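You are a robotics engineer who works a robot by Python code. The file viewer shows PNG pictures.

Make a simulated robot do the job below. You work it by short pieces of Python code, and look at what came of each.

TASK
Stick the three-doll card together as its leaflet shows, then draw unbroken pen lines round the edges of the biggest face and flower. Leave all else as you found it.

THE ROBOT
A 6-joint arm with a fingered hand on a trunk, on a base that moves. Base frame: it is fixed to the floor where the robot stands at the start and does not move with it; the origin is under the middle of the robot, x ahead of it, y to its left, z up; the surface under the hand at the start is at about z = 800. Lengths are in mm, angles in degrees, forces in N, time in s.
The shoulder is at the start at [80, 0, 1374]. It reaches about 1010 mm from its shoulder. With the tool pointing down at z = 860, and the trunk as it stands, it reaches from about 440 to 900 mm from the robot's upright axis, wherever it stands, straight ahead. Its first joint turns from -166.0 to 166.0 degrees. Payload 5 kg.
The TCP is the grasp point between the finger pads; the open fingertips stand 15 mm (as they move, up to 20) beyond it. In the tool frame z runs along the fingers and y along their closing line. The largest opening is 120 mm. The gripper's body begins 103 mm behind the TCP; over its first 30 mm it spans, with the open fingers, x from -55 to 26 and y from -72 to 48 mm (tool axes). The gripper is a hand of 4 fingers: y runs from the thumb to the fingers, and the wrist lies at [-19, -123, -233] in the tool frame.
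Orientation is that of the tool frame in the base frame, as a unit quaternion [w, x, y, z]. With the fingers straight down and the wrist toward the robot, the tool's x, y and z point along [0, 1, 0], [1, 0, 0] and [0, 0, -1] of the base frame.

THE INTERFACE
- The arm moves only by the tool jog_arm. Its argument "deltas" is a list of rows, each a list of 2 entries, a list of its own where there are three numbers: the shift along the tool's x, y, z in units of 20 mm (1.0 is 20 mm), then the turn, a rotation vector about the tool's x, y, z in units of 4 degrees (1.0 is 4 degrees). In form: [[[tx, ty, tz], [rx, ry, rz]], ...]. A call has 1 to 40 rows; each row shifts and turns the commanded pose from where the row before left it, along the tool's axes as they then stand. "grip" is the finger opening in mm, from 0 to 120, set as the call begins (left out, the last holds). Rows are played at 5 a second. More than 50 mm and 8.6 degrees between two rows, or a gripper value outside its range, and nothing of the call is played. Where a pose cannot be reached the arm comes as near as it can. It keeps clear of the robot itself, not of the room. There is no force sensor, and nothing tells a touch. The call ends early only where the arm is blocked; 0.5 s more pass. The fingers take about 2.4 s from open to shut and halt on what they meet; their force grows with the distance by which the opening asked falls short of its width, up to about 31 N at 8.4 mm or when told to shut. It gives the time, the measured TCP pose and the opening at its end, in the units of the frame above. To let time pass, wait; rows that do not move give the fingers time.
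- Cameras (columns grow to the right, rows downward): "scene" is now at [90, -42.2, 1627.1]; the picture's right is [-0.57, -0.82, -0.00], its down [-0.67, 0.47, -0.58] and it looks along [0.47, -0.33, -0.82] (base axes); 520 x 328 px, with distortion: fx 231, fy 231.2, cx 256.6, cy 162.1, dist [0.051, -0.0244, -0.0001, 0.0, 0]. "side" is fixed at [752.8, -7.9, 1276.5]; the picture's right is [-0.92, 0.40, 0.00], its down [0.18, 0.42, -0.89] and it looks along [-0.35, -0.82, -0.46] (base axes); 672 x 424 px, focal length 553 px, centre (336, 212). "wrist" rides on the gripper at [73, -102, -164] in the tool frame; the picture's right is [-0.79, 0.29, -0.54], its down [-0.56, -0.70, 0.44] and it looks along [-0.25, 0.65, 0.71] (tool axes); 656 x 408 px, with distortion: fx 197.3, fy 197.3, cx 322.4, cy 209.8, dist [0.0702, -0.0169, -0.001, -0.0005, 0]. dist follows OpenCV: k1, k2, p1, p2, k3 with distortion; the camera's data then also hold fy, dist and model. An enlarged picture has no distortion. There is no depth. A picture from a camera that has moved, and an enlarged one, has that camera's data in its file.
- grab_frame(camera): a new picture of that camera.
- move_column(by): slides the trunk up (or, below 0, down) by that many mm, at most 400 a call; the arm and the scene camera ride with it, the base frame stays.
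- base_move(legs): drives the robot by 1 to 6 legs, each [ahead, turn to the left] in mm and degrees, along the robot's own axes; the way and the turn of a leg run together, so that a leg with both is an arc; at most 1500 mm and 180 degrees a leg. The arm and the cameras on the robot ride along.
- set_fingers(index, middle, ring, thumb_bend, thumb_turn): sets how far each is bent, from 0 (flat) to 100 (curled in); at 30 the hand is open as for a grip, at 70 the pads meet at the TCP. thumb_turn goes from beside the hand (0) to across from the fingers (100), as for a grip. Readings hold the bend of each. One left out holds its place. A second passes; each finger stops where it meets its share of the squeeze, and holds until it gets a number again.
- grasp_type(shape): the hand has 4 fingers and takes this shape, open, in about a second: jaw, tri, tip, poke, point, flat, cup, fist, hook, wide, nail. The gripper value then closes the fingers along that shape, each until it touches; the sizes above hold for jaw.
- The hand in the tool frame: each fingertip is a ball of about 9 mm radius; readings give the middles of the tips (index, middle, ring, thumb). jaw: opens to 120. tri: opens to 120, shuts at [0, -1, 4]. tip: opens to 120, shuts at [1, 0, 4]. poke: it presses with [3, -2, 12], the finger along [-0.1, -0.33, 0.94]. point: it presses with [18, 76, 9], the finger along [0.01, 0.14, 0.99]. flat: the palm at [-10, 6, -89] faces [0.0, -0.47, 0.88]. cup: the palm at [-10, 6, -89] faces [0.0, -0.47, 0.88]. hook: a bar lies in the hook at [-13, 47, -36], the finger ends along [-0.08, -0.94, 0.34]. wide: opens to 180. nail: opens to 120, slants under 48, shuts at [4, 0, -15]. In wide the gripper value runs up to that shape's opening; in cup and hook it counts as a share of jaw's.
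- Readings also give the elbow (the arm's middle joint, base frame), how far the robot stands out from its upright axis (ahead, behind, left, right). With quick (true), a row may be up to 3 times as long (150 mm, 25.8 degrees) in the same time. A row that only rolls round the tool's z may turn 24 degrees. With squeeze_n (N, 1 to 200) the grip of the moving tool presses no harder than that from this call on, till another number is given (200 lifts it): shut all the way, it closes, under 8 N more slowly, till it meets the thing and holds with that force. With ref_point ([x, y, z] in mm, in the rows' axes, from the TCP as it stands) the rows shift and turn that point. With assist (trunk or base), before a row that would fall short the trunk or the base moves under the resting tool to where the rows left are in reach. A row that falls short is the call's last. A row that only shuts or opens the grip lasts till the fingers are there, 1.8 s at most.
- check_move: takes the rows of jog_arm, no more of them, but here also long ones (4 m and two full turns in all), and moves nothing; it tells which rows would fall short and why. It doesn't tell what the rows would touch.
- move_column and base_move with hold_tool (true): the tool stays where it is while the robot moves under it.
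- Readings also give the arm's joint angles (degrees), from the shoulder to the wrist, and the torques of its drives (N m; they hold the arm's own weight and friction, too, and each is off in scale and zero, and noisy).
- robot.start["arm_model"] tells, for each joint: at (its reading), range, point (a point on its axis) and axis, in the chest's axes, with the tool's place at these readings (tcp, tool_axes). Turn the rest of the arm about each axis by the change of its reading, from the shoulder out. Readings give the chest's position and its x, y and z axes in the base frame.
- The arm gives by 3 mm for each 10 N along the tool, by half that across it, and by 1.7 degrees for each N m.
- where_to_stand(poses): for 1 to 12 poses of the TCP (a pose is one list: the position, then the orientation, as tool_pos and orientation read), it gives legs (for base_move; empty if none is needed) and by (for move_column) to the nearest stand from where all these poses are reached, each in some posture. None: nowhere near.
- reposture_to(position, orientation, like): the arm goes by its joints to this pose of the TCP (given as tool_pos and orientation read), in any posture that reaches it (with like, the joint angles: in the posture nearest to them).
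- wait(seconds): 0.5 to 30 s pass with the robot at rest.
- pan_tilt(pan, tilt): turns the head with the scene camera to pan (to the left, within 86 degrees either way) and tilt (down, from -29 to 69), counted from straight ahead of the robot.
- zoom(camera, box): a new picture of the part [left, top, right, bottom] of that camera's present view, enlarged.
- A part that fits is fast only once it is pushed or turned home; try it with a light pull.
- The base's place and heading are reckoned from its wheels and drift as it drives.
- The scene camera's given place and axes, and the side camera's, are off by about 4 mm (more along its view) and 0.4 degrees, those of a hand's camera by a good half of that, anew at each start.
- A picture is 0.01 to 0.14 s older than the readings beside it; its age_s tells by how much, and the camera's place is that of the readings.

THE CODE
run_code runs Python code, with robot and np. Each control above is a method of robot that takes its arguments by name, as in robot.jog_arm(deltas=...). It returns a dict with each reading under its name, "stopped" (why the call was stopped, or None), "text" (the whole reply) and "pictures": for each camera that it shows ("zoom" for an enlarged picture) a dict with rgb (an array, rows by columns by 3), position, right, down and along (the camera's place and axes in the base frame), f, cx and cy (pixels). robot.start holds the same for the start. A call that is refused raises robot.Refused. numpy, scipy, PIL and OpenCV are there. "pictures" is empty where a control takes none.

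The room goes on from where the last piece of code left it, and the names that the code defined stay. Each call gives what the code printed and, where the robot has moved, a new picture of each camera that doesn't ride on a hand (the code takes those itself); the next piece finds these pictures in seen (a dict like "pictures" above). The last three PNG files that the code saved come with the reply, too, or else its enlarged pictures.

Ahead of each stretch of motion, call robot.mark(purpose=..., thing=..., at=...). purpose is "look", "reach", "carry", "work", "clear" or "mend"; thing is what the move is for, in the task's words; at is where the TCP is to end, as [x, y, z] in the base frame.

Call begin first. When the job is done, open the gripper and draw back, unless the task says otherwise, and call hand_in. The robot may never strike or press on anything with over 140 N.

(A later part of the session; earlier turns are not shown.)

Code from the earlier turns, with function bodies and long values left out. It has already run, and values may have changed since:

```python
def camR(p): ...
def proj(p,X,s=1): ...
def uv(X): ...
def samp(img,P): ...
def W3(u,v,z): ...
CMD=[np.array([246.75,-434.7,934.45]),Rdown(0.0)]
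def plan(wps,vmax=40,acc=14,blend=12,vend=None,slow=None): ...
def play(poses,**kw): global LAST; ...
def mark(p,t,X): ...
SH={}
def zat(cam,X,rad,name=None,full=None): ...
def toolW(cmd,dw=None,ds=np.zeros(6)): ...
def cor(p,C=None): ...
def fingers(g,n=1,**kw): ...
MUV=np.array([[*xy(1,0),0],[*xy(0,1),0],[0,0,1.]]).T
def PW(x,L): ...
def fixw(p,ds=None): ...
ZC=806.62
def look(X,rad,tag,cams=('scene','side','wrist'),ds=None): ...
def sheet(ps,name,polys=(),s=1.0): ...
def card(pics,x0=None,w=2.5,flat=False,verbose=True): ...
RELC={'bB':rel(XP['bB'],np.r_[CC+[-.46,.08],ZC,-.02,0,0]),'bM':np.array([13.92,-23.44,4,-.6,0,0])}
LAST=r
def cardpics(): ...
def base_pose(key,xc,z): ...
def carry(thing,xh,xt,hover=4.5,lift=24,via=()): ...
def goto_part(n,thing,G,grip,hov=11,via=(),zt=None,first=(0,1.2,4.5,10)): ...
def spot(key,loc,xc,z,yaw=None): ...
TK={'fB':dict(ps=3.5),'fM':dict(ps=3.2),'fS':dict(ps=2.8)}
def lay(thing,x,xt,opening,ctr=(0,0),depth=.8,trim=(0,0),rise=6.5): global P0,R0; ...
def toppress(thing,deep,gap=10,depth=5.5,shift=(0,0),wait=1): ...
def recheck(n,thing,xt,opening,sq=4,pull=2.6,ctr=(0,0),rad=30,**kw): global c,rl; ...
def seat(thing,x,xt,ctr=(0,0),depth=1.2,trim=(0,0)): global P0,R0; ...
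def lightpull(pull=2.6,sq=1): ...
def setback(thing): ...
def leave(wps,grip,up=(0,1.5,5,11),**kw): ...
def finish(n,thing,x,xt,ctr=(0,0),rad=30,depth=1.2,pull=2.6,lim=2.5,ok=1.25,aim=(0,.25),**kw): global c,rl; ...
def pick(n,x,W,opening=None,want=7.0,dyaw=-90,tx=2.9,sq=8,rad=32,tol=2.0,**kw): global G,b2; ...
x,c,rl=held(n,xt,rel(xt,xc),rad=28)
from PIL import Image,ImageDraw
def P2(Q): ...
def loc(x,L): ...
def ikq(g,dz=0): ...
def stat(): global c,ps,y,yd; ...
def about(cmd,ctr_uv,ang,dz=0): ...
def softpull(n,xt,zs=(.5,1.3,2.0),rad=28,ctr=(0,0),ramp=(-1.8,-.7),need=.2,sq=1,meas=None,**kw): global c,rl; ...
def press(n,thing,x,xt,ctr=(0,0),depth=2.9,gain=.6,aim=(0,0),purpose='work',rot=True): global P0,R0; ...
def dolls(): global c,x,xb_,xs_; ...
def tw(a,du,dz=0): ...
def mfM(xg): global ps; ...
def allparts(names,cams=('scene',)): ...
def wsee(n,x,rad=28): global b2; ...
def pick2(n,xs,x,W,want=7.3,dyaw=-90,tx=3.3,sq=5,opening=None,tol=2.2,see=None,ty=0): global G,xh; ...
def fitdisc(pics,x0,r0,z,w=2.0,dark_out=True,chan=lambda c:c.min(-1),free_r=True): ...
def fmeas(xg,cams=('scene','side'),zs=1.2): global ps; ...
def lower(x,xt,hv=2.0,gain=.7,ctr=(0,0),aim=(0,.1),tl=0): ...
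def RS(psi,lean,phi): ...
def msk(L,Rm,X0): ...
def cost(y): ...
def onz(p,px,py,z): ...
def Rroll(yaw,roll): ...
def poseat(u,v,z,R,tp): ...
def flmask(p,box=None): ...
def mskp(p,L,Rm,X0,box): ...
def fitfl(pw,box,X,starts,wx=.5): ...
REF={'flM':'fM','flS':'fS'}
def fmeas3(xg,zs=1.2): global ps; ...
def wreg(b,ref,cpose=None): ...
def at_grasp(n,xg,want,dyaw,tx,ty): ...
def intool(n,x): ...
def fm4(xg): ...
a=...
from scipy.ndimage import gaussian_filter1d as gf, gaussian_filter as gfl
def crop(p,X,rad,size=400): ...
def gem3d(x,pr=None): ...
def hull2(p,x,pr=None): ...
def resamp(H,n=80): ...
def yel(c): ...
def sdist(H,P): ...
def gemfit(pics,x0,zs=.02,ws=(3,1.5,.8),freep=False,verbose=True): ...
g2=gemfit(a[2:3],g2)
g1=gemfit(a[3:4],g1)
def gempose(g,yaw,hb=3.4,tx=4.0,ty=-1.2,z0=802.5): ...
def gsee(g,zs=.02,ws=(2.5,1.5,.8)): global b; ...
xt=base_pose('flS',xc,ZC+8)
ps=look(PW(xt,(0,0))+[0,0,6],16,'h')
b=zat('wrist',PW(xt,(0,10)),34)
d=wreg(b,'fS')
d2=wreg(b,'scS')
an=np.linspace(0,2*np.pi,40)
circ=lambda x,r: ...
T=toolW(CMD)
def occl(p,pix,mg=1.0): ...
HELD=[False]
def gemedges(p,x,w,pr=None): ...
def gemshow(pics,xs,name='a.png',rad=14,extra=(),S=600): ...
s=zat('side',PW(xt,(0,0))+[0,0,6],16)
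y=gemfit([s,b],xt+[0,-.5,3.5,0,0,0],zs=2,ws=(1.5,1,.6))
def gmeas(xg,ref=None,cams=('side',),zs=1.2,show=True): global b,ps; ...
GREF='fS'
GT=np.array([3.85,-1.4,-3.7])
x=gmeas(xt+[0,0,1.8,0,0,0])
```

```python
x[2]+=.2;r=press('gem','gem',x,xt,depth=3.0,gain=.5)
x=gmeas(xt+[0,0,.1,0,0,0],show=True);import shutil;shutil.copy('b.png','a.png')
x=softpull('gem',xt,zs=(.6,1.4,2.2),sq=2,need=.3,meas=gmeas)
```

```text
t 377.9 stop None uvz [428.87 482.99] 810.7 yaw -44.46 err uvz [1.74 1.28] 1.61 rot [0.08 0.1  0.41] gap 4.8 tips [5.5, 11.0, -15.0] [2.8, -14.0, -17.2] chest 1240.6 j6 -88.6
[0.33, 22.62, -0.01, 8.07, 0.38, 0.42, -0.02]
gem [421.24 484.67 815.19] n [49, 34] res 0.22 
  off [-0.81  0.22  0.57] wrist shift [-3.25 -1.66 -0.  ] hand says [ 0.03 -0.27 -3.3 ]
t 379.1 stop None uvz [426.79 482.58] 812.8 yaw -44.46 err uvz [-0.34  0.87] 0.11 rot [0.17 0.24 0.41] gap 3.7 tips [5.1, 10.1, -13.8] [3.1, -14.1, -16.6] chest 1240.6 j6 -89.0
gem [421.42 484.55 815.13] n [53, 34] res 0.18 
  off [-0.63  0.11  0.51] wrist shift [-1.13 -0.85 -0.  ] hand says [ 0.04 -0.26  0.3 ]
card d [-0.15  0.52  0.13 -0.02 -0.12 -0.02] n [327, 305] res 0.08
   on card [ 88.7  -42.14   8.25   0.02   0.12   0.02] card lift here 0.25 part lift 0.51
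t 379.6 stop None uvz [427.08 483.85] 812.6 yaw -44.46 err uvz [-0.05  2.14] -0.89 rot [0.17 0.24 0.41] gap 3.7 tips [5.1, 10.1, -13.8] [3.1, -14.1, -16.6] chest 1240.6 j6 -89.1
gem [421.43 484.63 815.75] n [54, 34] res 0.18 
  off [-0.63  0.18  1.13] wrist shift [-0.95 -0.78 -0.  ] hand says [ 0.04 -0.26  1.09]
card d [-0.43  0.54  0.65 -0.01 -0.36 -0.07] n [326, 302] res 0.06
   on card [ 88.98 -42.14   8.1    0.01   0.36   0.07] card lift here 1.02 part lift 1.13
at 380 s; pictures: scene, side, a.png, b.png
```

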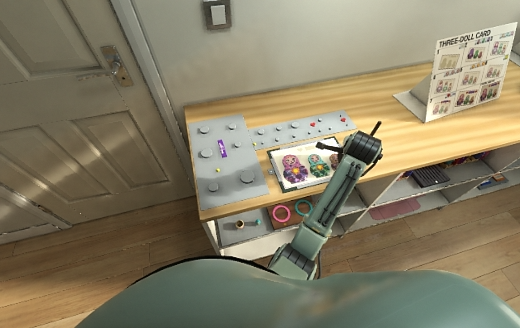

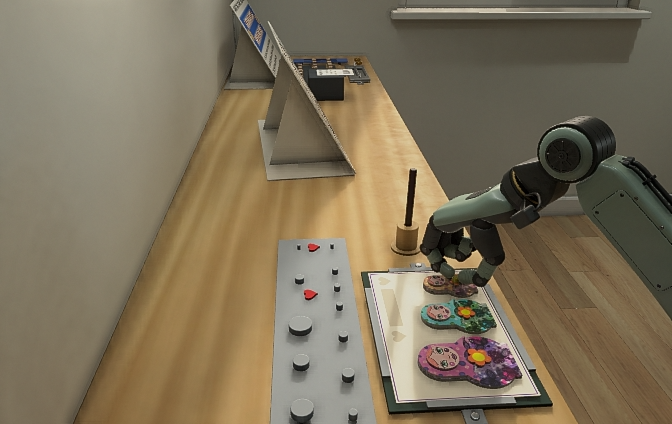

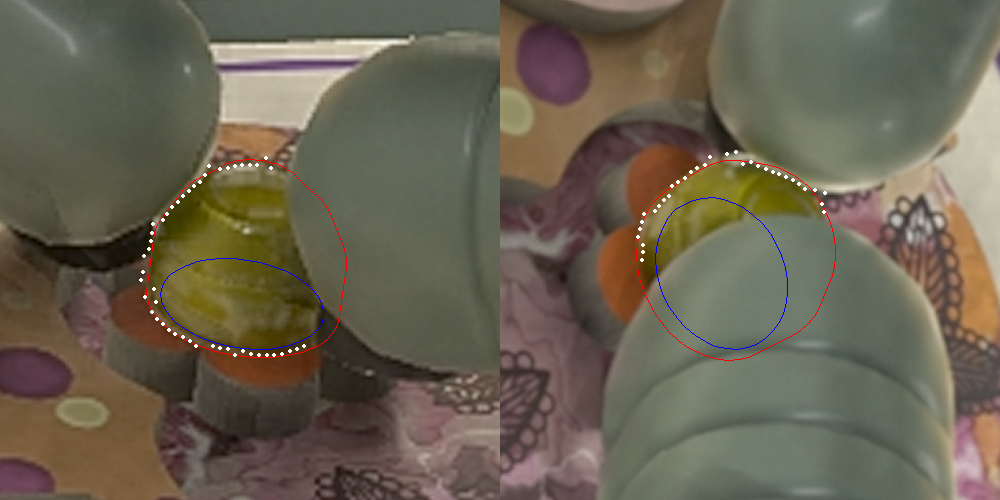

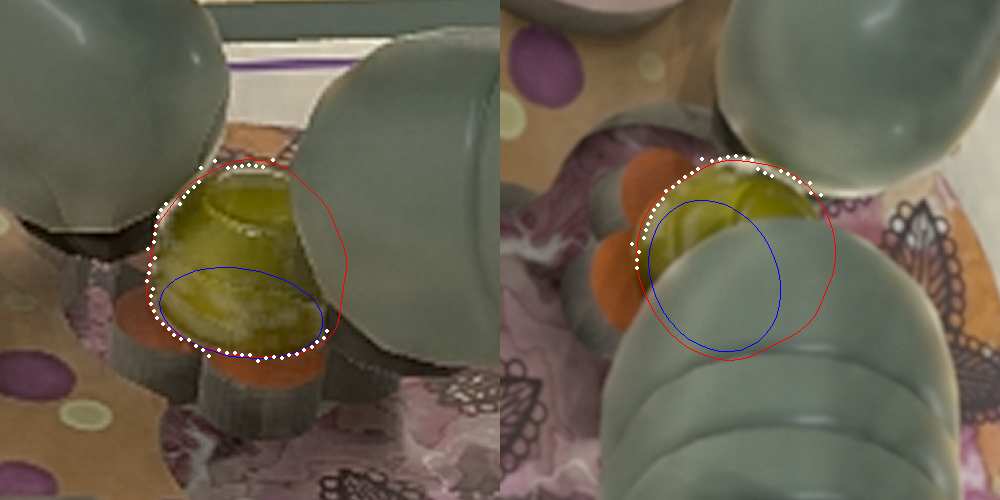

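```python
RELC['gS']=np.r_[rl[:2],8,0,0,0]
G=gempose(g2,-45)
r=goto_part('gem','gem',G,15,hov=11,first=(-1.2,-1.2,0,4,11))
HELD[0]=False
y=gsee(g2);print(y-g2)
ps=look(PW(xt,(0,0)),24,'h',('scene','side'))+[zat('scene',W3(g2[0],g2[1],810),20),b];sheet(ps,'a.png',[],1)
```

```text
t 383.5 stop None uvz [161.34 658.75] 808.9 yaw -44.46 err uvz [-0.32 -0.35] -1.98 rot [0.17 0.24 0.41] gap 15.0 tips [4.3, 17.3, -14.7] [2.8, -17.9, -17.0] chest 1240.6 j6 -92.0
gem [156.96 663.42 802.4 ] n [51] res 0.11 
  in tool [ 4.79 -0.53  7.7 ]
[-0.05  1.04 -0.    0.    0.    0.  ]
at 384 s; pictures: scene, side, a.png
```

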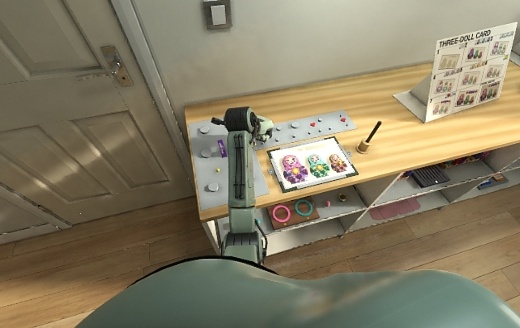

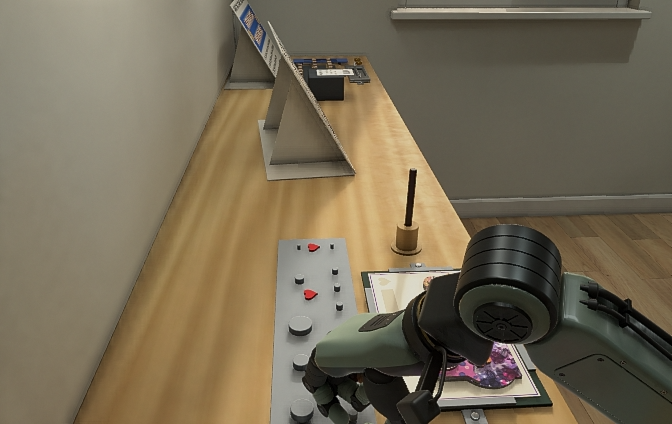

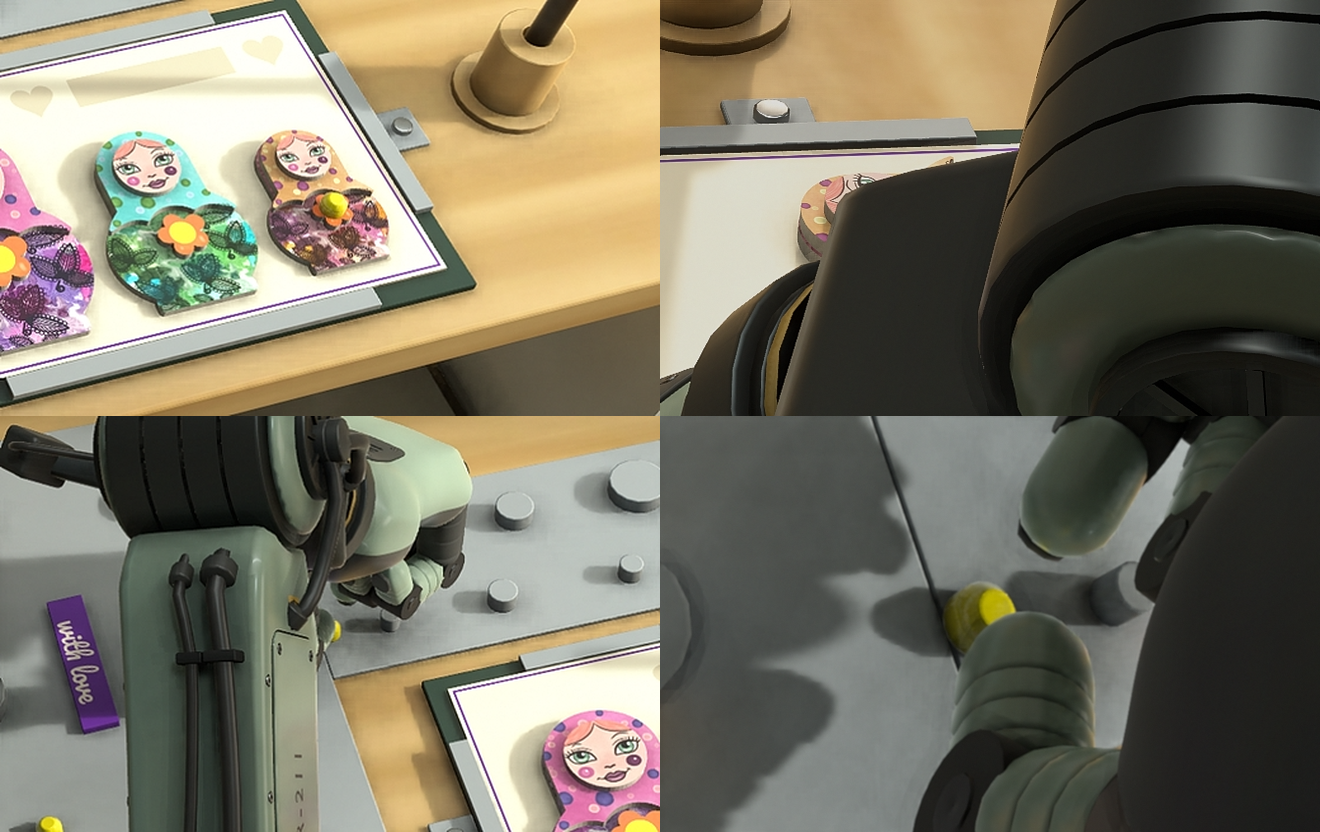

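```python
def gpick(g,y,yaw,hb=3.5):
    global G
    xg=g.copy();xg[:2]+=.6*(y[:2]-g[:2]);G=gempose(xg,yaw,hb=hb)
    r=play(plan([(G[0]+[0,0,4],G[1]),G],vmax=5,acc=3,blend=2));print(r['joint torques'])
    y=gsee(y);T=toolW(CMD);t=T[1].T@(MUV@y[:3]-T[0])
    if abs(t[0]-4)>1.5 or abs(t[1]+1.2)>2:raise RuntimeError('centre')
    r=fingers(0,squeeze_n=5);print(r['joint torques'])
    HELD[0]=True;y2=gsee(y,ws=(1.2,.8));HELD[0]=False;gemshow([b],[y2],'b.png')
    if abs(r['finger_gap']-4)>1.5:raise RuntimeError('gap')
    return y,y2
y,y2=gpick(g2,y,-45,hb=3.3)
```

```text
t 384.7 stop None uvz [160.84 660.79] 798.3 yaw -44.46 err uvz [-0.8   1.07] -1.69 rot [0.17 0.24 0.41] gap 15.0 tips [4.3, 17.3, -14.7] [2.8, -17.9, -17.0] chest 1240.6 j6 -90.4
[1.09, 26.22, 0.02, 9.82, -0.59, 0.92, 0.04]
gem [156.87 662.26 802.4 ] n [48] res 0.14 
  in tool [ 3.55 -1.8  -3.2 ]
t 386.0 stop None uvz [161.09 660.99] 799.8 yaw -44.57 err uvz [-0.55  1.26] -0.19 rot [0.15 0.35 0.3 ] gap 4.4 tips [5.0, 11.3, -13.9] [3.8, -13.9, -17.3] chest 1240.7 j6 -90.4
[-0.17, 25.27, 0.19, 9.6, -0.14, 0.41, -0.13]
gem [155.83 662.44 802.4 ] n [23] res 0.09 
  in tool [ 4.42 -2.41 -3.2 ]
at 386 s; pictures: scene, side, b.png
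```

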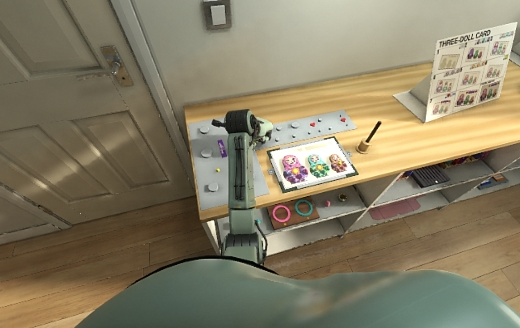

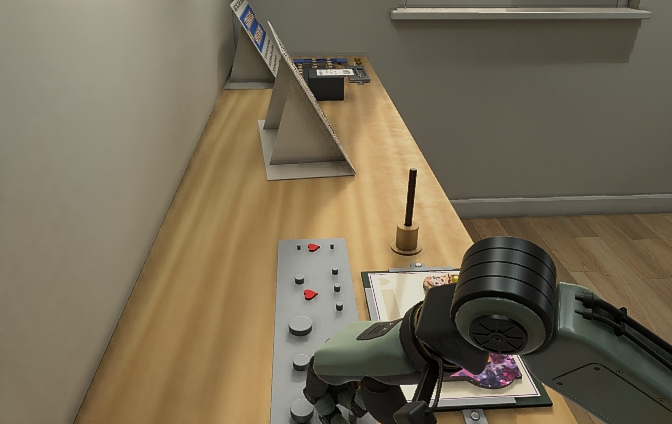

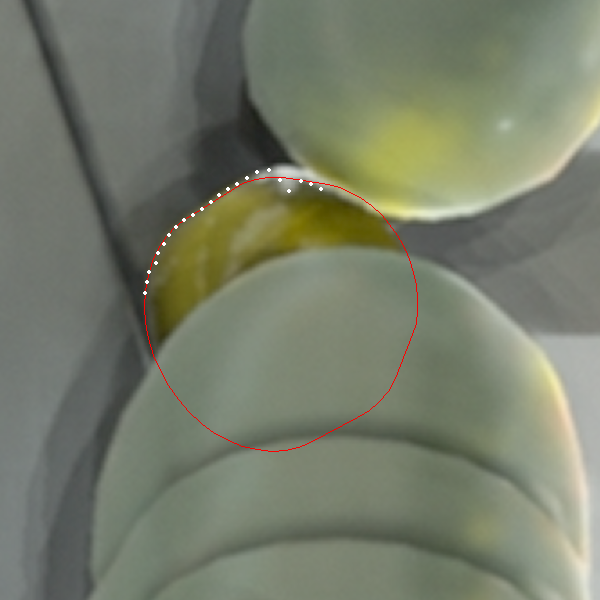

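```python
T=toolW(CMD);GT=np.array([4.2,-1.6,-3.3]);xh=np.r_[MUV.T@(T[0]+T[1]@GT),0,0,0];print(xh)
c=card(cardpics());xc=np.r_[c[:2],ZC,c[3],0,0]
xt=base_pose('flM',xc,ZC+8);xt[3]=0;print(xt);GREF='fM'
r=carry('gem',xh,xt+[.8,0,0,0,0,0],hover=3.8,lift=36)
c=card(cardpics());xc=np.r_[c[:2],ZC,c[3],0,0];xt=base_pose('flM',xc,ZC+8);xt[3]=0;print(xt)
x=gmeas(xt+[0,0,3.8,0,0,0],zs=2)
```

```text
[156.56 662.86 802.5    0.     0.     0.  ]
card d [-0.32  0.51 -0.05 -0.01 -0.13  0.  ] n [176, 402] res 0.06
[348.37 490.38 814.62   0.     0.     0.  ]
t 389.1 stop None uvz [354.54 489.49] 815.9 yaw -44.57 err uvz [1.05 1.85] -0.14 rot [0.15 0.35 0.3 ] gap 3.8 tips [5.0, 11.3, -13.9] [3.3, -14.1, -15.7] chest 1240.6 j6 -93.0
card d [-0.28  0.47 -0.08  0.01 -0.05  0.01] n [308, 233] res 0.06
[348.43 490.36 814.62   0.     0.     0.  ]
gem [348.8  490.06 819.74] n [47, 27] res 0.16 
  off [ 0.37 -0.3   5.12] wrist shift [-2.79 -0.76 -0.  ] hand says [-0.33  0.03  3.5 ]
at 389 s; pictures: scene, side, b.png
```

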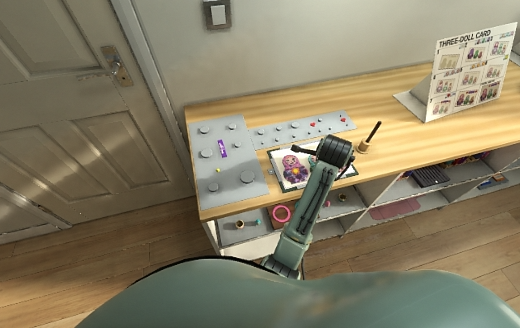

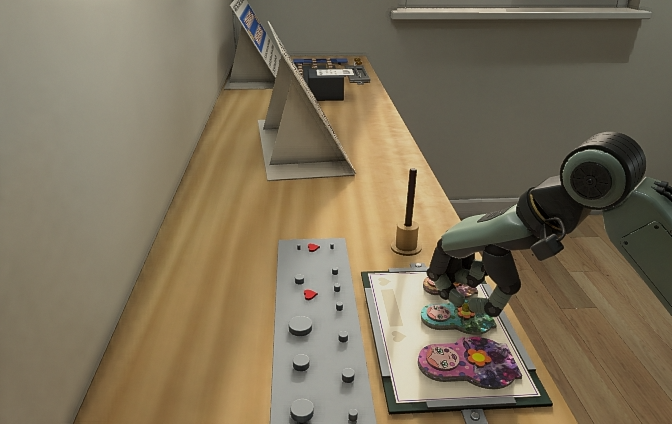

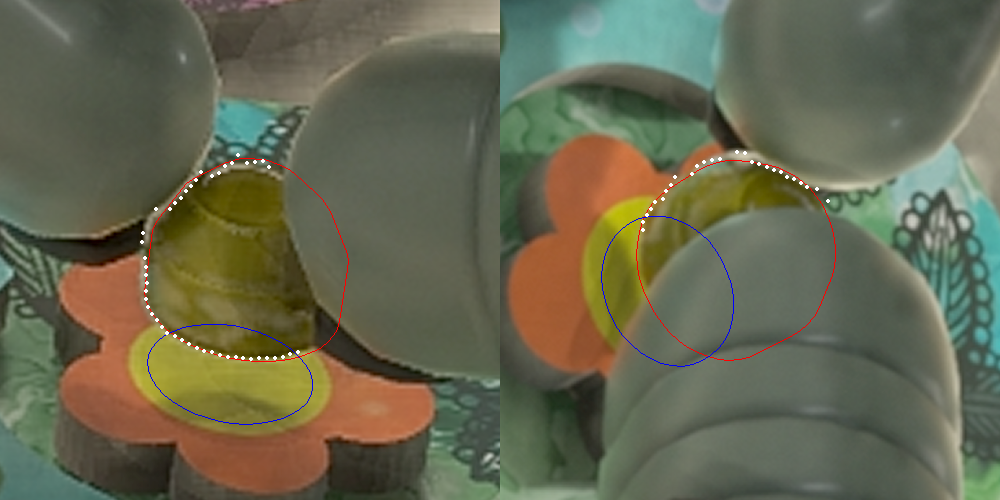

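```python
x[0]+=.2;x[2]-=.3
r=lower(x,xt,hv=1.7,gain=.8,aim=(0,0))
x=gmeas(xt+[0,0,1.8,0,0,0])
```

```text
t 390.0 stop None uvz [353.39 487.92] 812.0 yaw -44.57 err uvz [0.35 0.04] -0.91 rot [0.15 0.35 0.3 ] gap 3.8 tips [5.0, 11.3, -13.9] [3.3, -14.1, -15.7] chest 1240.6 j6 -92.4
gem [346.54 490.47 817.01] n [38, 30] res 0.17 
  off [-1.89  0.11  2.39] wrist shift [-1.5  -0.83 -0.  ] hand says [-0.79  0.26  0.38]
at 390 s; pictures: scene, side, b.png
```

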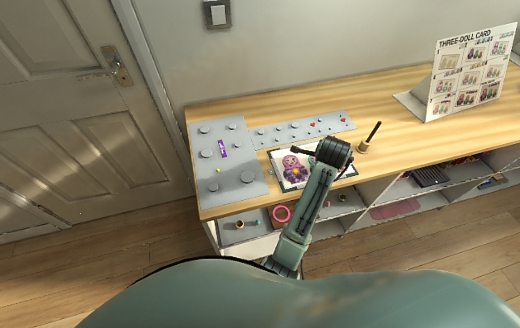

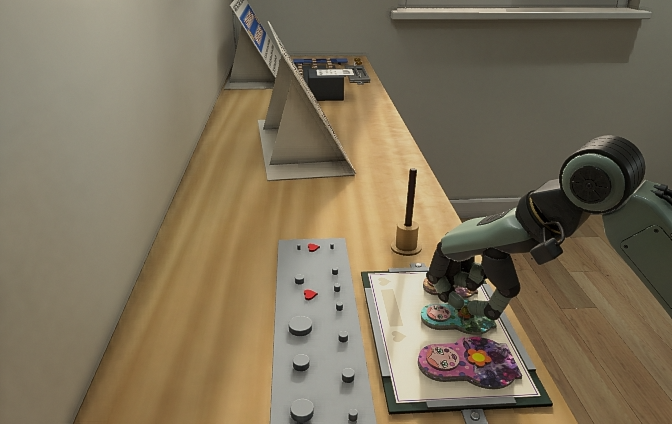

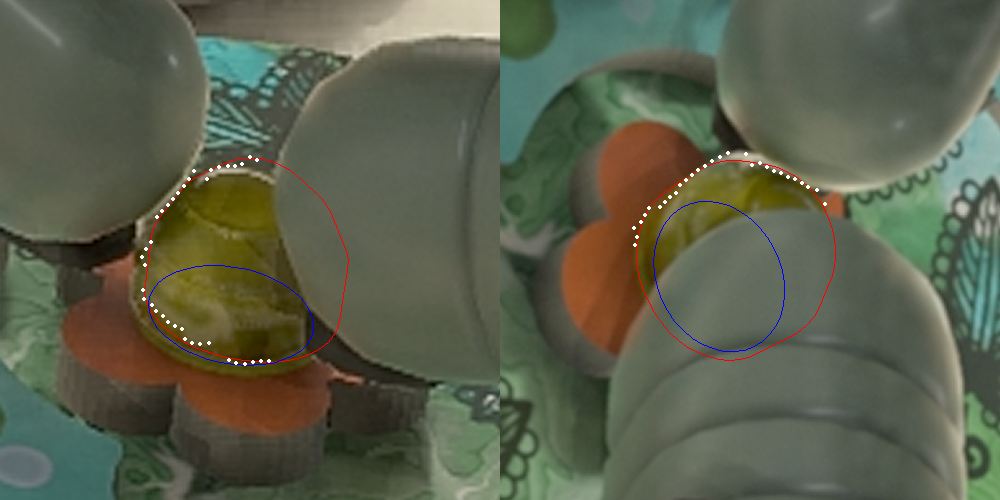

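```python
def gbest(ps,xt,zs=(0.3,1,1.8,2.6),us=(-1.2,0,1)):
    out=[]
    for z in zs:
        for u in us:
            y=gemfit(ps,xt+[u,0,z,0,0,0],zs=1.5,ws=(.8,.6,.5),verbose=False);sc=0
            for p in ps:
                P,k=gemedges(p,y,.5);sc+=np.sum(np.exp(-(sdist(hull2(p,y),P)/k/.3)**2)) if len(P) else 0
            out.append((sc,y))
    out.sort(key=lambda t:-t[0]);print([(round(s,1),(y-xt)[:3].round(2).tolist()) for s,y in out[:6]]);y=out[0][1]
    for p in ps:gemedges(p,y,.5)
    gemshow(ps,[y]*len(ps),'b.png',rad=16,extra=[(circ(xt,5),'blue')],S=500);return y
x=gbest(ps,xt)
```

```text
[(np.float64(60.8), [-0.65, 0.39, 0.42]), (np.float64(59.0), [-0.63, 0.39, 0.41]), (np.float64(57.4), [-0.63, 0.41, 0.41]), (np.float64(46.2), [-2.01, 0.09, 2.53]), (np.float64(45.8), [-1.99, 0.09, 2.5]), (np.float64(42.7), [0.56, 0.06, -0.27])]
at 390 s; pictures: b.png
```

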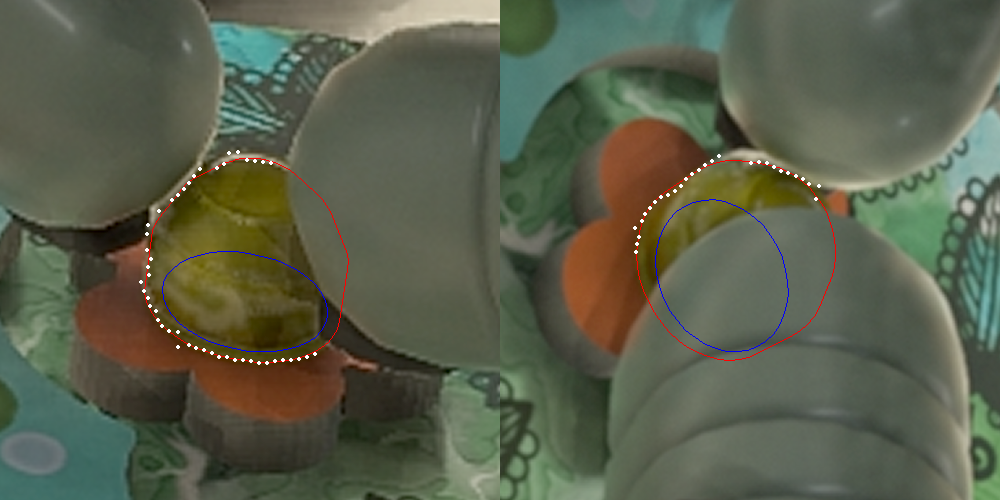

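```python
P0=CMD[0]-[0,0,.3];R0=CMD[1];mark('work','gem',P0)
r=play([(P0+[0,0,z],R0) for z in(-.8,-2,-2.9,-2.9,-2.9)]);print(r['joint torques'])
def gmeas(xg,ref=None,cams=('side',),zs=None):
    global ps,b
    HELD[0]=True;ps=[zat(c,MUV@xg[:3]+[0,0,4],16) for c in cams]
    b=zat('wrist',PW(xt,(0,10)),34);d=wreg(b,ref or GREF);ps.append(b);h=xg[2]-xt[2]
    y=gbest(ps,xt,zs=(h-1,h,h+1),us=(-1.2,0,1));T=toolW(CMD);print('  off',(y-xt)[:3],'wrist shift',d,'hand says',(MUV.T@(T[0]+T[1]@GT)-xt[:3]))
    return y
x=softpull('gem',xt,zs=(.7,1.4,2.2),sq=2,need=.3,meas=gmeas)
```

```text
t 391.5 stop None uvz [353.4  487.61] 812.1 yaw -44.57 err uvz [ 0.35 -0.28] 2.39 rot [0.17 0.24 0.3 ] gap 4.3 tips [5.3, 10.3, -13.7] [3.3, -14.1, -15.7] chest 1240.6 j6 -92.1
[0.04, 19.69, -0.35, 8.47, 0.2, 0.37, -0.06]
t 392.8 stop None uvz [353.34 489.28] 812.0 yaw -44.57 err uvz [0.29 1.4 ] -1.31 rot [0.15 0.35 0.3 ] gap 3.7 tips [4.7, 9.6, -13.8] [3.3, -14.1, -15.7] chest 1240.6 j6 -92.4
[(np.float64(60.6), [-0.32, 0.22, 0.61]), (np.float64(59.3), [-0.3, 0.23, 0.58]), (np.float64(59.2), [-0.37, 0.23, 0.63]), (np.float64(58.8), [-0.33, 0.21, 0.61]), (np.float64(58.5), [-0.28, 0.2, 0.57]), (np.float64(50.6), [-0.67, 0.11, 0.71])]
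  off [-0.32  0.22  0.61] wrist shift [-1.2  -0.39 -0.  ] hand says [-0.79  0.26  0.78]
card d [-0.58  0.19  0.32 -0.02 -0.19 -0.05] n [308, 237] res 0.07
   on card [ 15.81 -35.83   8.16   0.02   0.19   0.05] card lift here 0.45 part lift 0.61
at 393 s; pictures: scene, side, b.png
```

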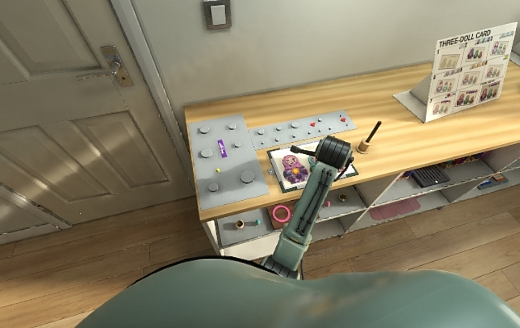

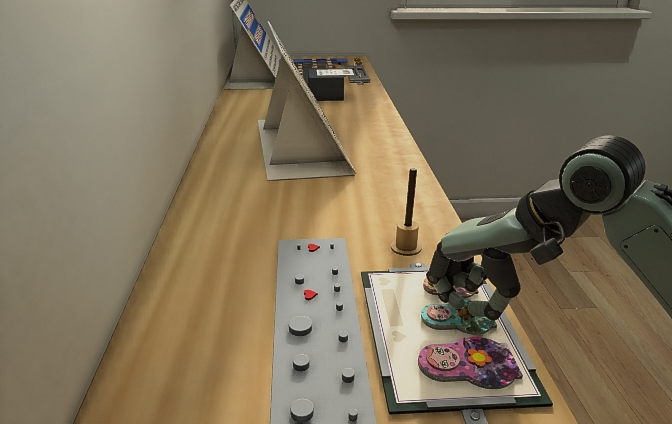

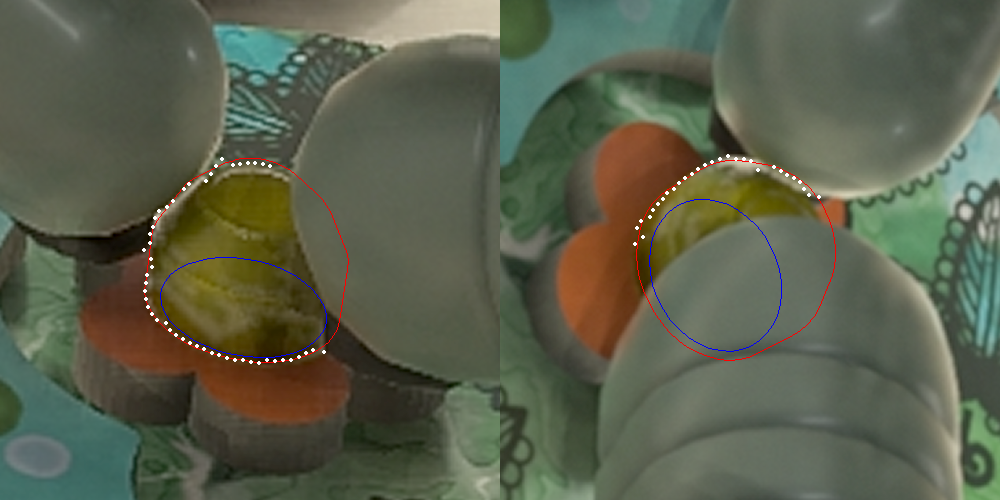

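```python
RELC['gM']=np.r_[rl[:2],8,0,0,0]
for yw in(-60,-55):
    G=gempose(g1,yw);print(yw,ikq(G,0),ikq(G,20),ikq(G,38))
G=gempose(g1,-60)
if abs(ikq(G,38)[0][5])<113.5:
    r=goto_part('gem','gem',G,15,hov=11,first=(-.8,-.8,0,4,11),zt=832)
    HELD[0]=False
    y=gsee(g1);print(y-g1)
    ps=look(PW(xt,(0,0)),24,'h',('scene','side'))+[zat('scene',W3(g1[0],g1[1],810),20),fixw(zat('wrist',W3(g1[0]-20,g1[1]-25,810),50))];sheet(ps,'a.png',[],1)
```

```text
-60 (array([  10.,   14.,    0.,  114.,  -36., -108.,   51.]), np.float64(0.0)) (array([  10.,   15.,    0.,  116.,  -37., -111.,   49.]), np.float64(0.0)) (array([  10.,   17.,    0.,  117.,  -38., -113.,   47.]), np.float64(0.0))
-55 (array([  11.,   13.,    0.,  116.,  -34., -106.,   47.]), np.float64(0.0)) (array([  11.,   14.,    0.,  117.,  -35., -109.,   45.]), np.float64(0.0)) (array([  11.,   16.,    0.,  119.,  -35., -111.,   43.]), np.float64(0.0))
t 397.5 stop None uvz [  4.35 574.84] 808.6 yaw -59.45 err uvz [ 0.62 -1.26] -1.59 rot [-0.03  0.22  0.42] gap 14.7 tips [4.2, 17.2, -14.3] [3.1, -17.8, -15.8] chest 1240.6 j6 -109.8
gem [ -1.28 581.68 802.4 ] n [51] res 0.12 
  in tool [ 5.33 -1.4   7.7 ]
[-0.8   1.07 -0.    0.    0.    0.  ]
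at 398 s; pictures: scene, side, a.png
```

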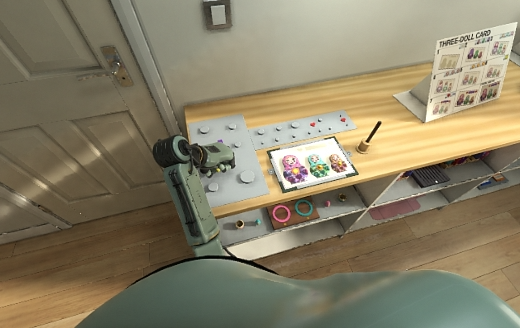

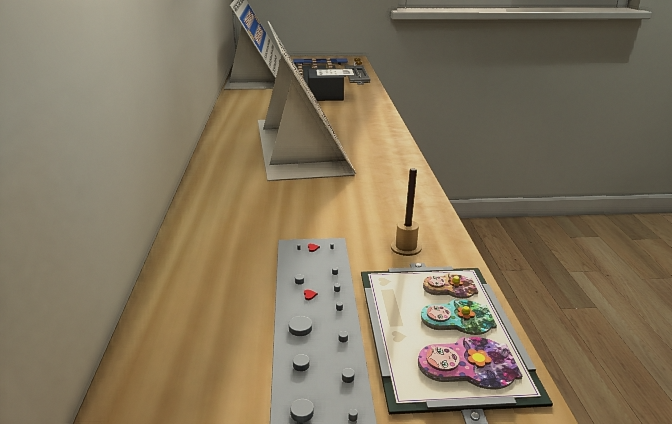

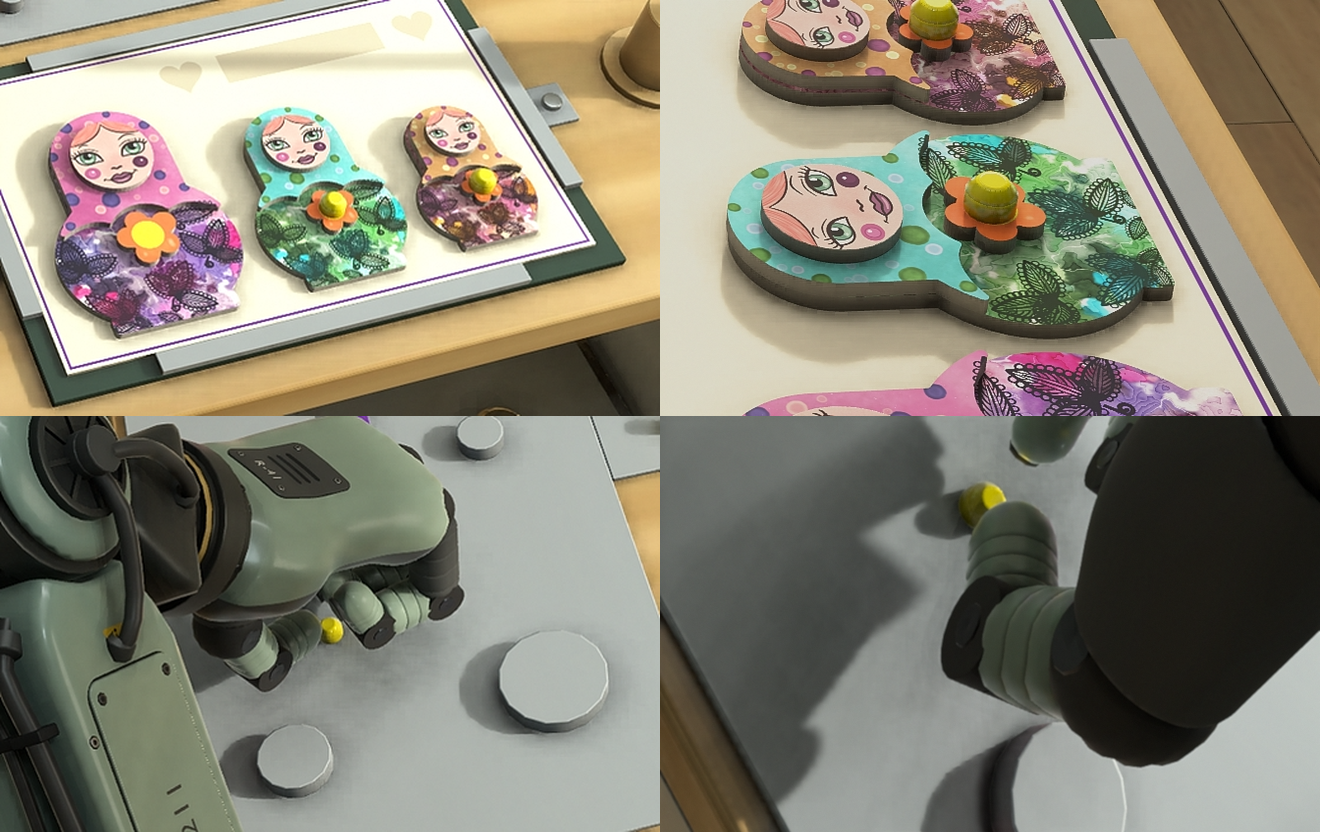

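```python
HP={'h1':[zat(c,W3(417,697,806),14) for c in('scene','side')],'h2':[zat(c,W3(549,689,806),14) for c in('scene','side')]}
PP=[zat('scene',W3(550,531,870),80),zat('side',W3(550,531,870),85),zat('scene',W3(550,531,835),20),zat('side',W3(550,531,830),20),zat('scene',W3(550,531,925),20),zat('side',W3(550,531,925),20)]
BP=a[2]
y,y2=gpick(g1,y,-60,hb=3.3)
sheet(HP['h1']+HP['h2'],'a.png',[],1);sheet(PP,'c.png',[],1)
```

```text
t 398.5 stop None uvz [  4.57 577.25] 798.3 yaw -59.45 err uvz [1.32 0.51] -0.99 rot [0.09 0.23 0.42] gap 14.7 tips [4.2, 17.2, -14.3] [3.1, -17.8, -15.8] chest 1240.6 j6 -108.4
[0.32, 21.04, 0.03, 9.7, -1.29, 0.6, 0.03]
gem [ -2.12 581.75 802.4 ] n [53] res 0.14 
  in tool [ 5.02 -1.96 -3.2 ]
t 399.8 stop None uvz [  4.02 577.91] 799.9 yaw -59.45 err uvz [0.78 1.16] 0.61 rot [0.1  0.12 0.42] gap 4.4 tips [5.1, 10.9, -14.3] [2.7, -13.8, -16.4] chest 1240.6 j6 -108.4
[0.5, 20.48, -0.36, 9.04, -0.59, 0.43, -0.1]
gem [ -2.34 581.97 802.4 ] n [35] res 0.16 
  in tool [ 5.32 -2.04 -3.2 ]
at 400 s; pictures: scene, side, b.png, a.png, c.png
```

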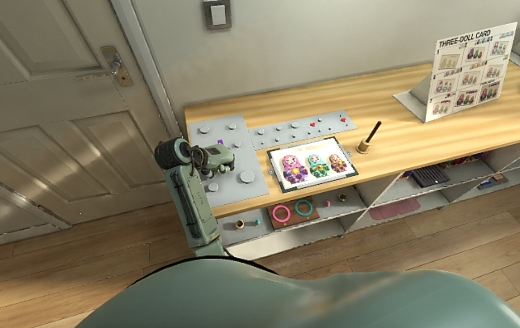

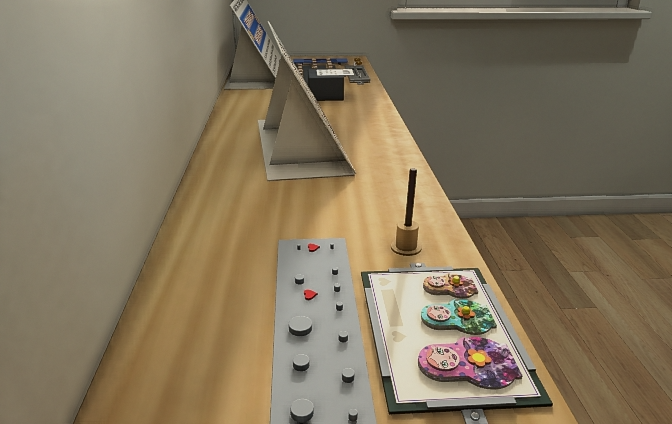

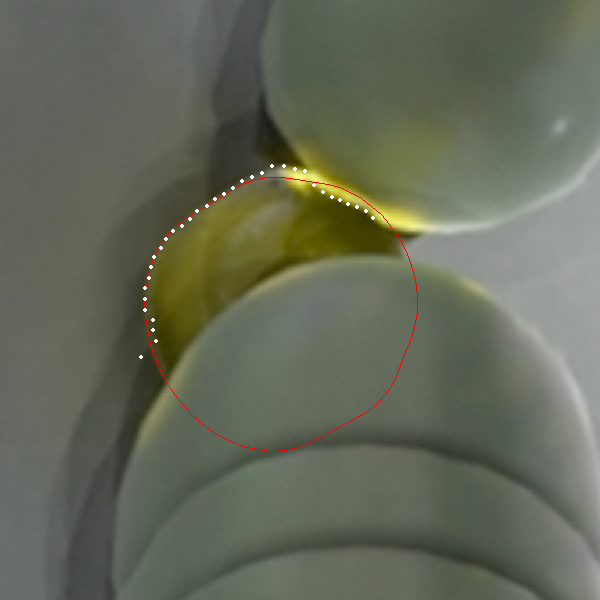

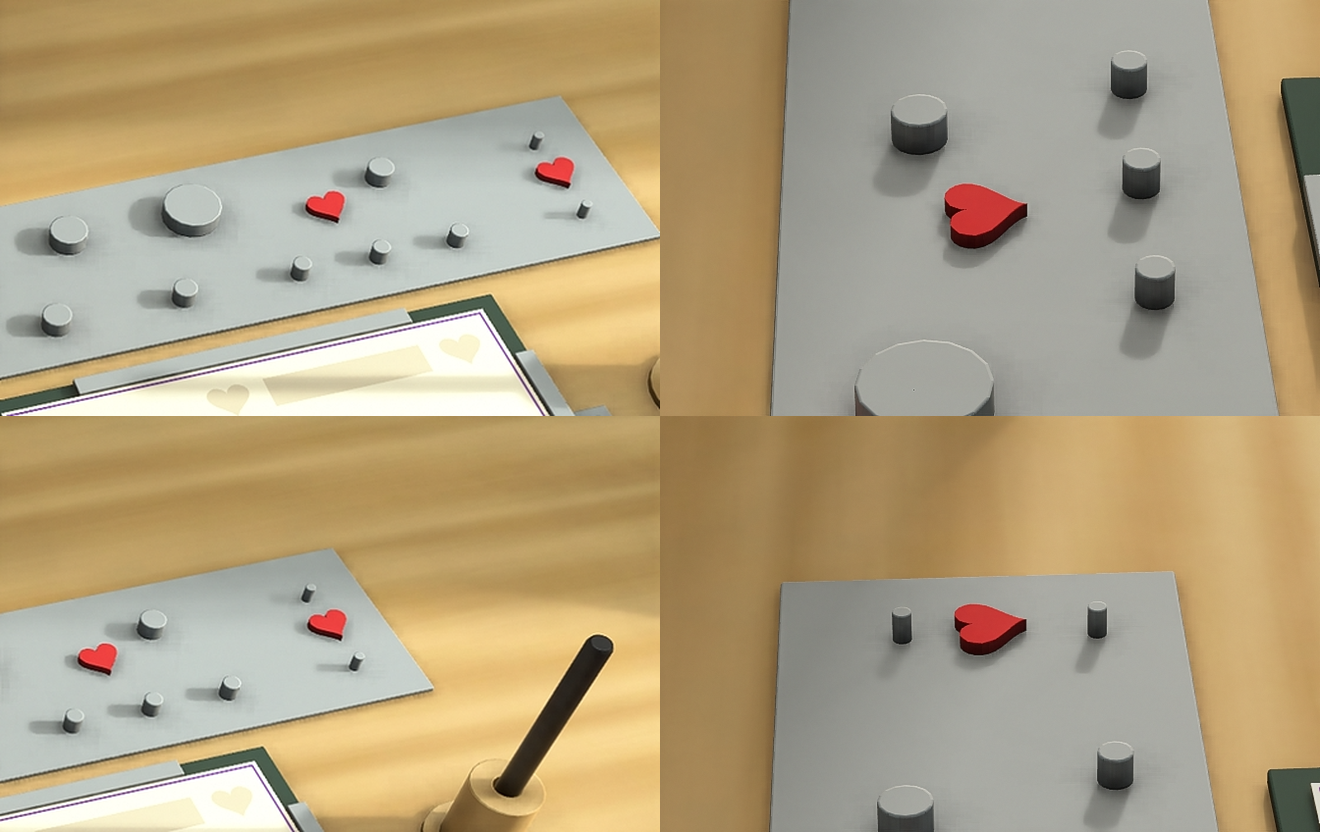

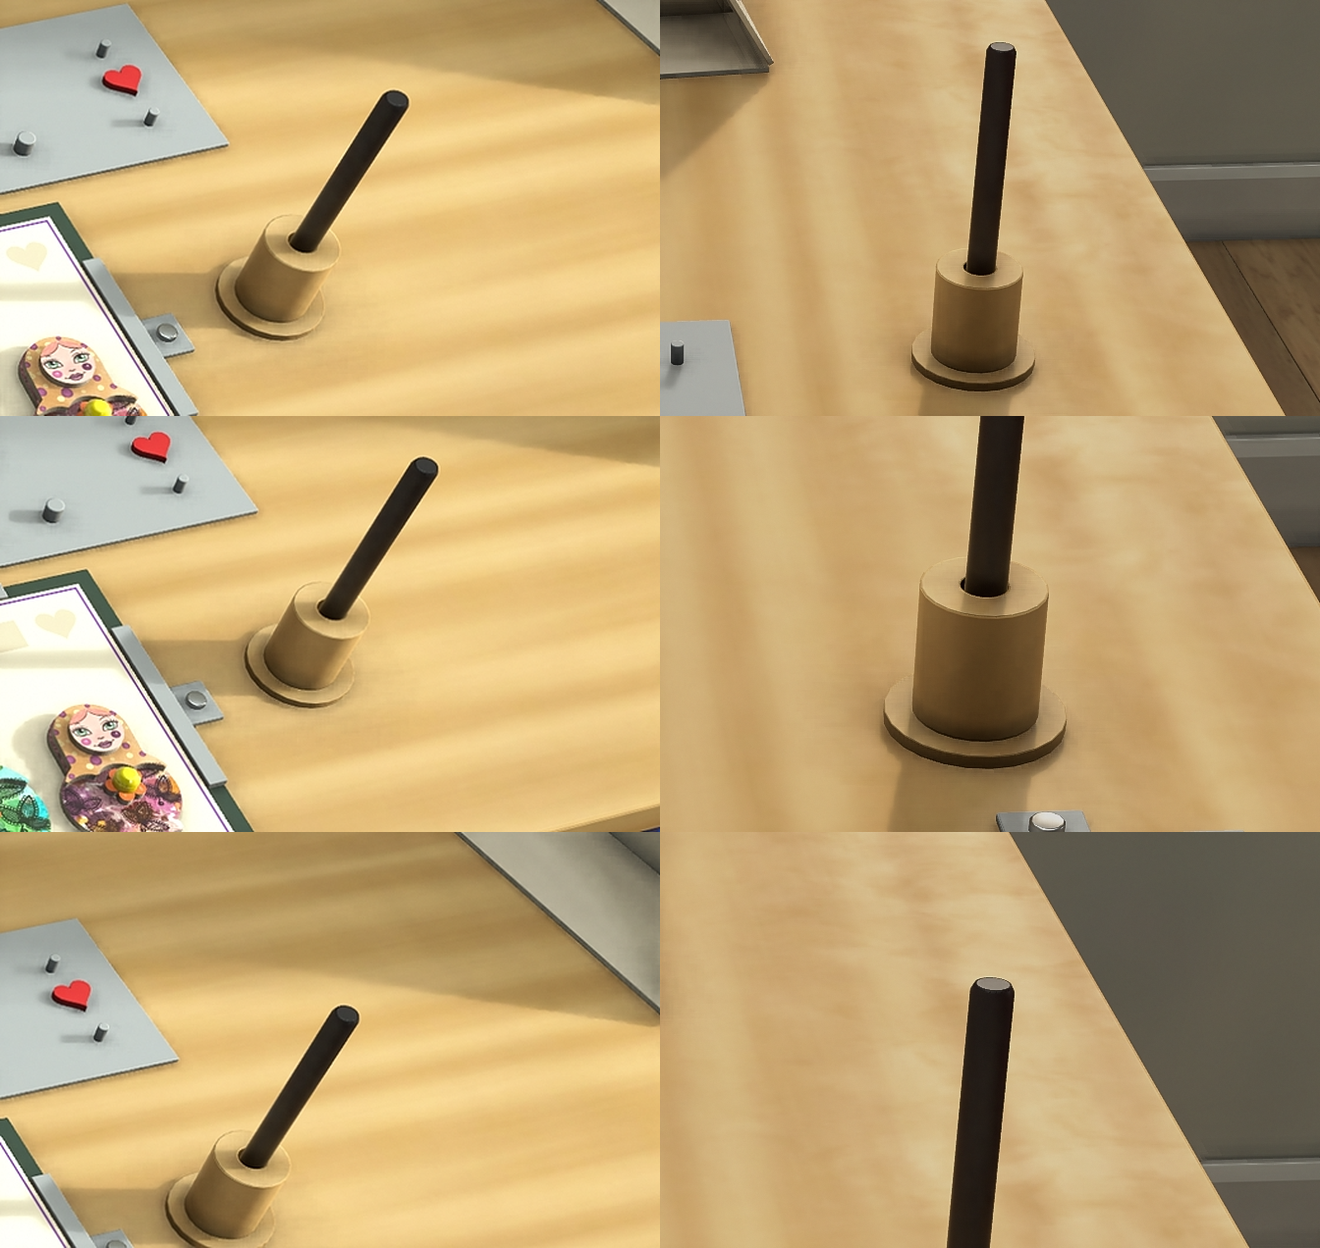

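```python
T=toolW(CMD);GT=np.array([4.9,-1.5,-3.3]);xh=np.r_[MUV.T@(T[0]+T[1]@GT),-12,0,0];print(xh)
c=card(cardpics());xc=np.r_[c[:2],ZC,c[3],0,0]
xt=base_pose('flB',xc,ZC+8);xt[3]=0;print(xt);GREF='fB'
r=carry('gem',xh,xt+[.4,0,0,0,0,0],hover=3.6,lift=33)
x=gmeas(xt+[0,0,3.8,0,0,0])
```

```text
[ -1.67 581.88 802.5  -12.     0.     0.  ]
card d [-0.66  0.38 -0.01 -0.   -0.08  0.03] n [363, 402] res 0.08
[260.61 499.3  814.62   0.     0.     0.  ]
t 403.3 stop None uvz [267.21 496.52] 816.2 yaw -47.52 err uvz [1.32 0.95] 0.67 rot [-0.16  0.17  0.36] gap 3.9 tips [5.1, 10.9, -14.3] [2.8, -14.0, -16.4] chest 1240.6 j6 -96.1
[(np.float64(62.4), [-0.86, 0.28, 4.64]), (np.float64(62.3), [-0.84, 0.29, 4.6]), (np.float64(62.0), [-0.86, 0.3, 4.64]), (np.float64(62.0), [-0.87, 0.29, 4.65]), (np.float64(62.0), [-0.84, 0.29, 4.61]), (np.float64(61.4), [-0.83, 0.29, 4.61])]
  off [-0.86  0.28  4.64] wrist shift [-1.98 -0.22 -0.  ] hand says [-0.4  0.   3.3]
at 403 s; pictures: scene, side, b.png
```

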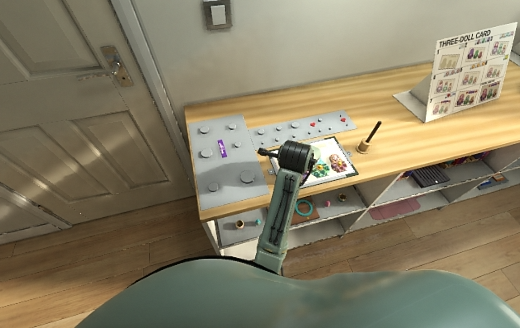

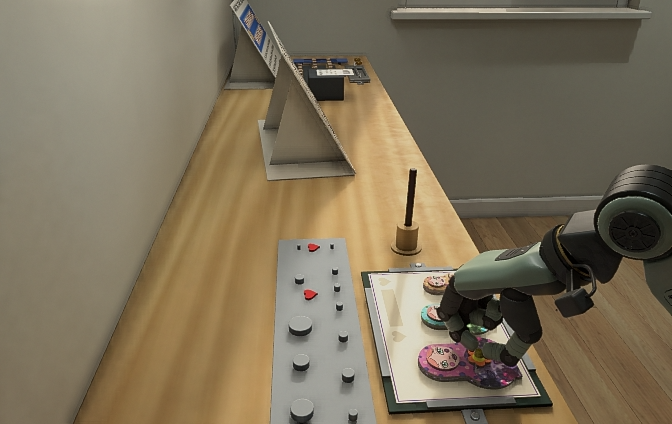

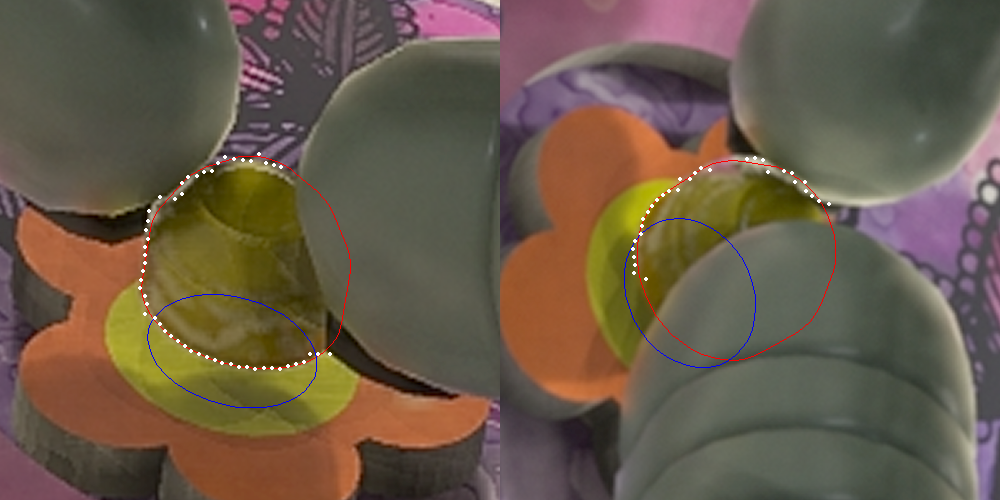

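```python
x[0]+=.2;x[2]-=.4
r=lower(x,xt,hv=2.0,gain=.9,aim=(0.1,0))
x=gmeas(xt+[0,0,1.6,0,0,0])
```

```text
t 404.0 stop None uvz [265.88 496.37] 814.3 yaw -47.52 err uvz [-0.69  1.05] 1.0 rot [-0.16  0.17  0.36] gap 3.9 tips [5.1, 10.9, -14.3] [2.8, -14.0, -16.4] chest 1240.6 j6 -95.8
[(np.float64(51.3), [-0.71, 0.36, 2.62]), (np.float64(47.1), [1.0, -0.22, 1.13]), (np.float64(45.4), [-0.14, 0.28, 1.29]), (np.float64(43.9), [0.91, -0.2, 1.22]), (np.float64(43.6), [0.87, -0.19, 1.28]), (np.float64(42.6), [-0.06, 0.26, 1.27])]
  off [-0.71  0.36  2.62] wrist shift [-1.7  -0.56 -0.  ] hand says [ 0.28 -0.26  1.07]
at 404 s; pictures: scene, side, b.png
```

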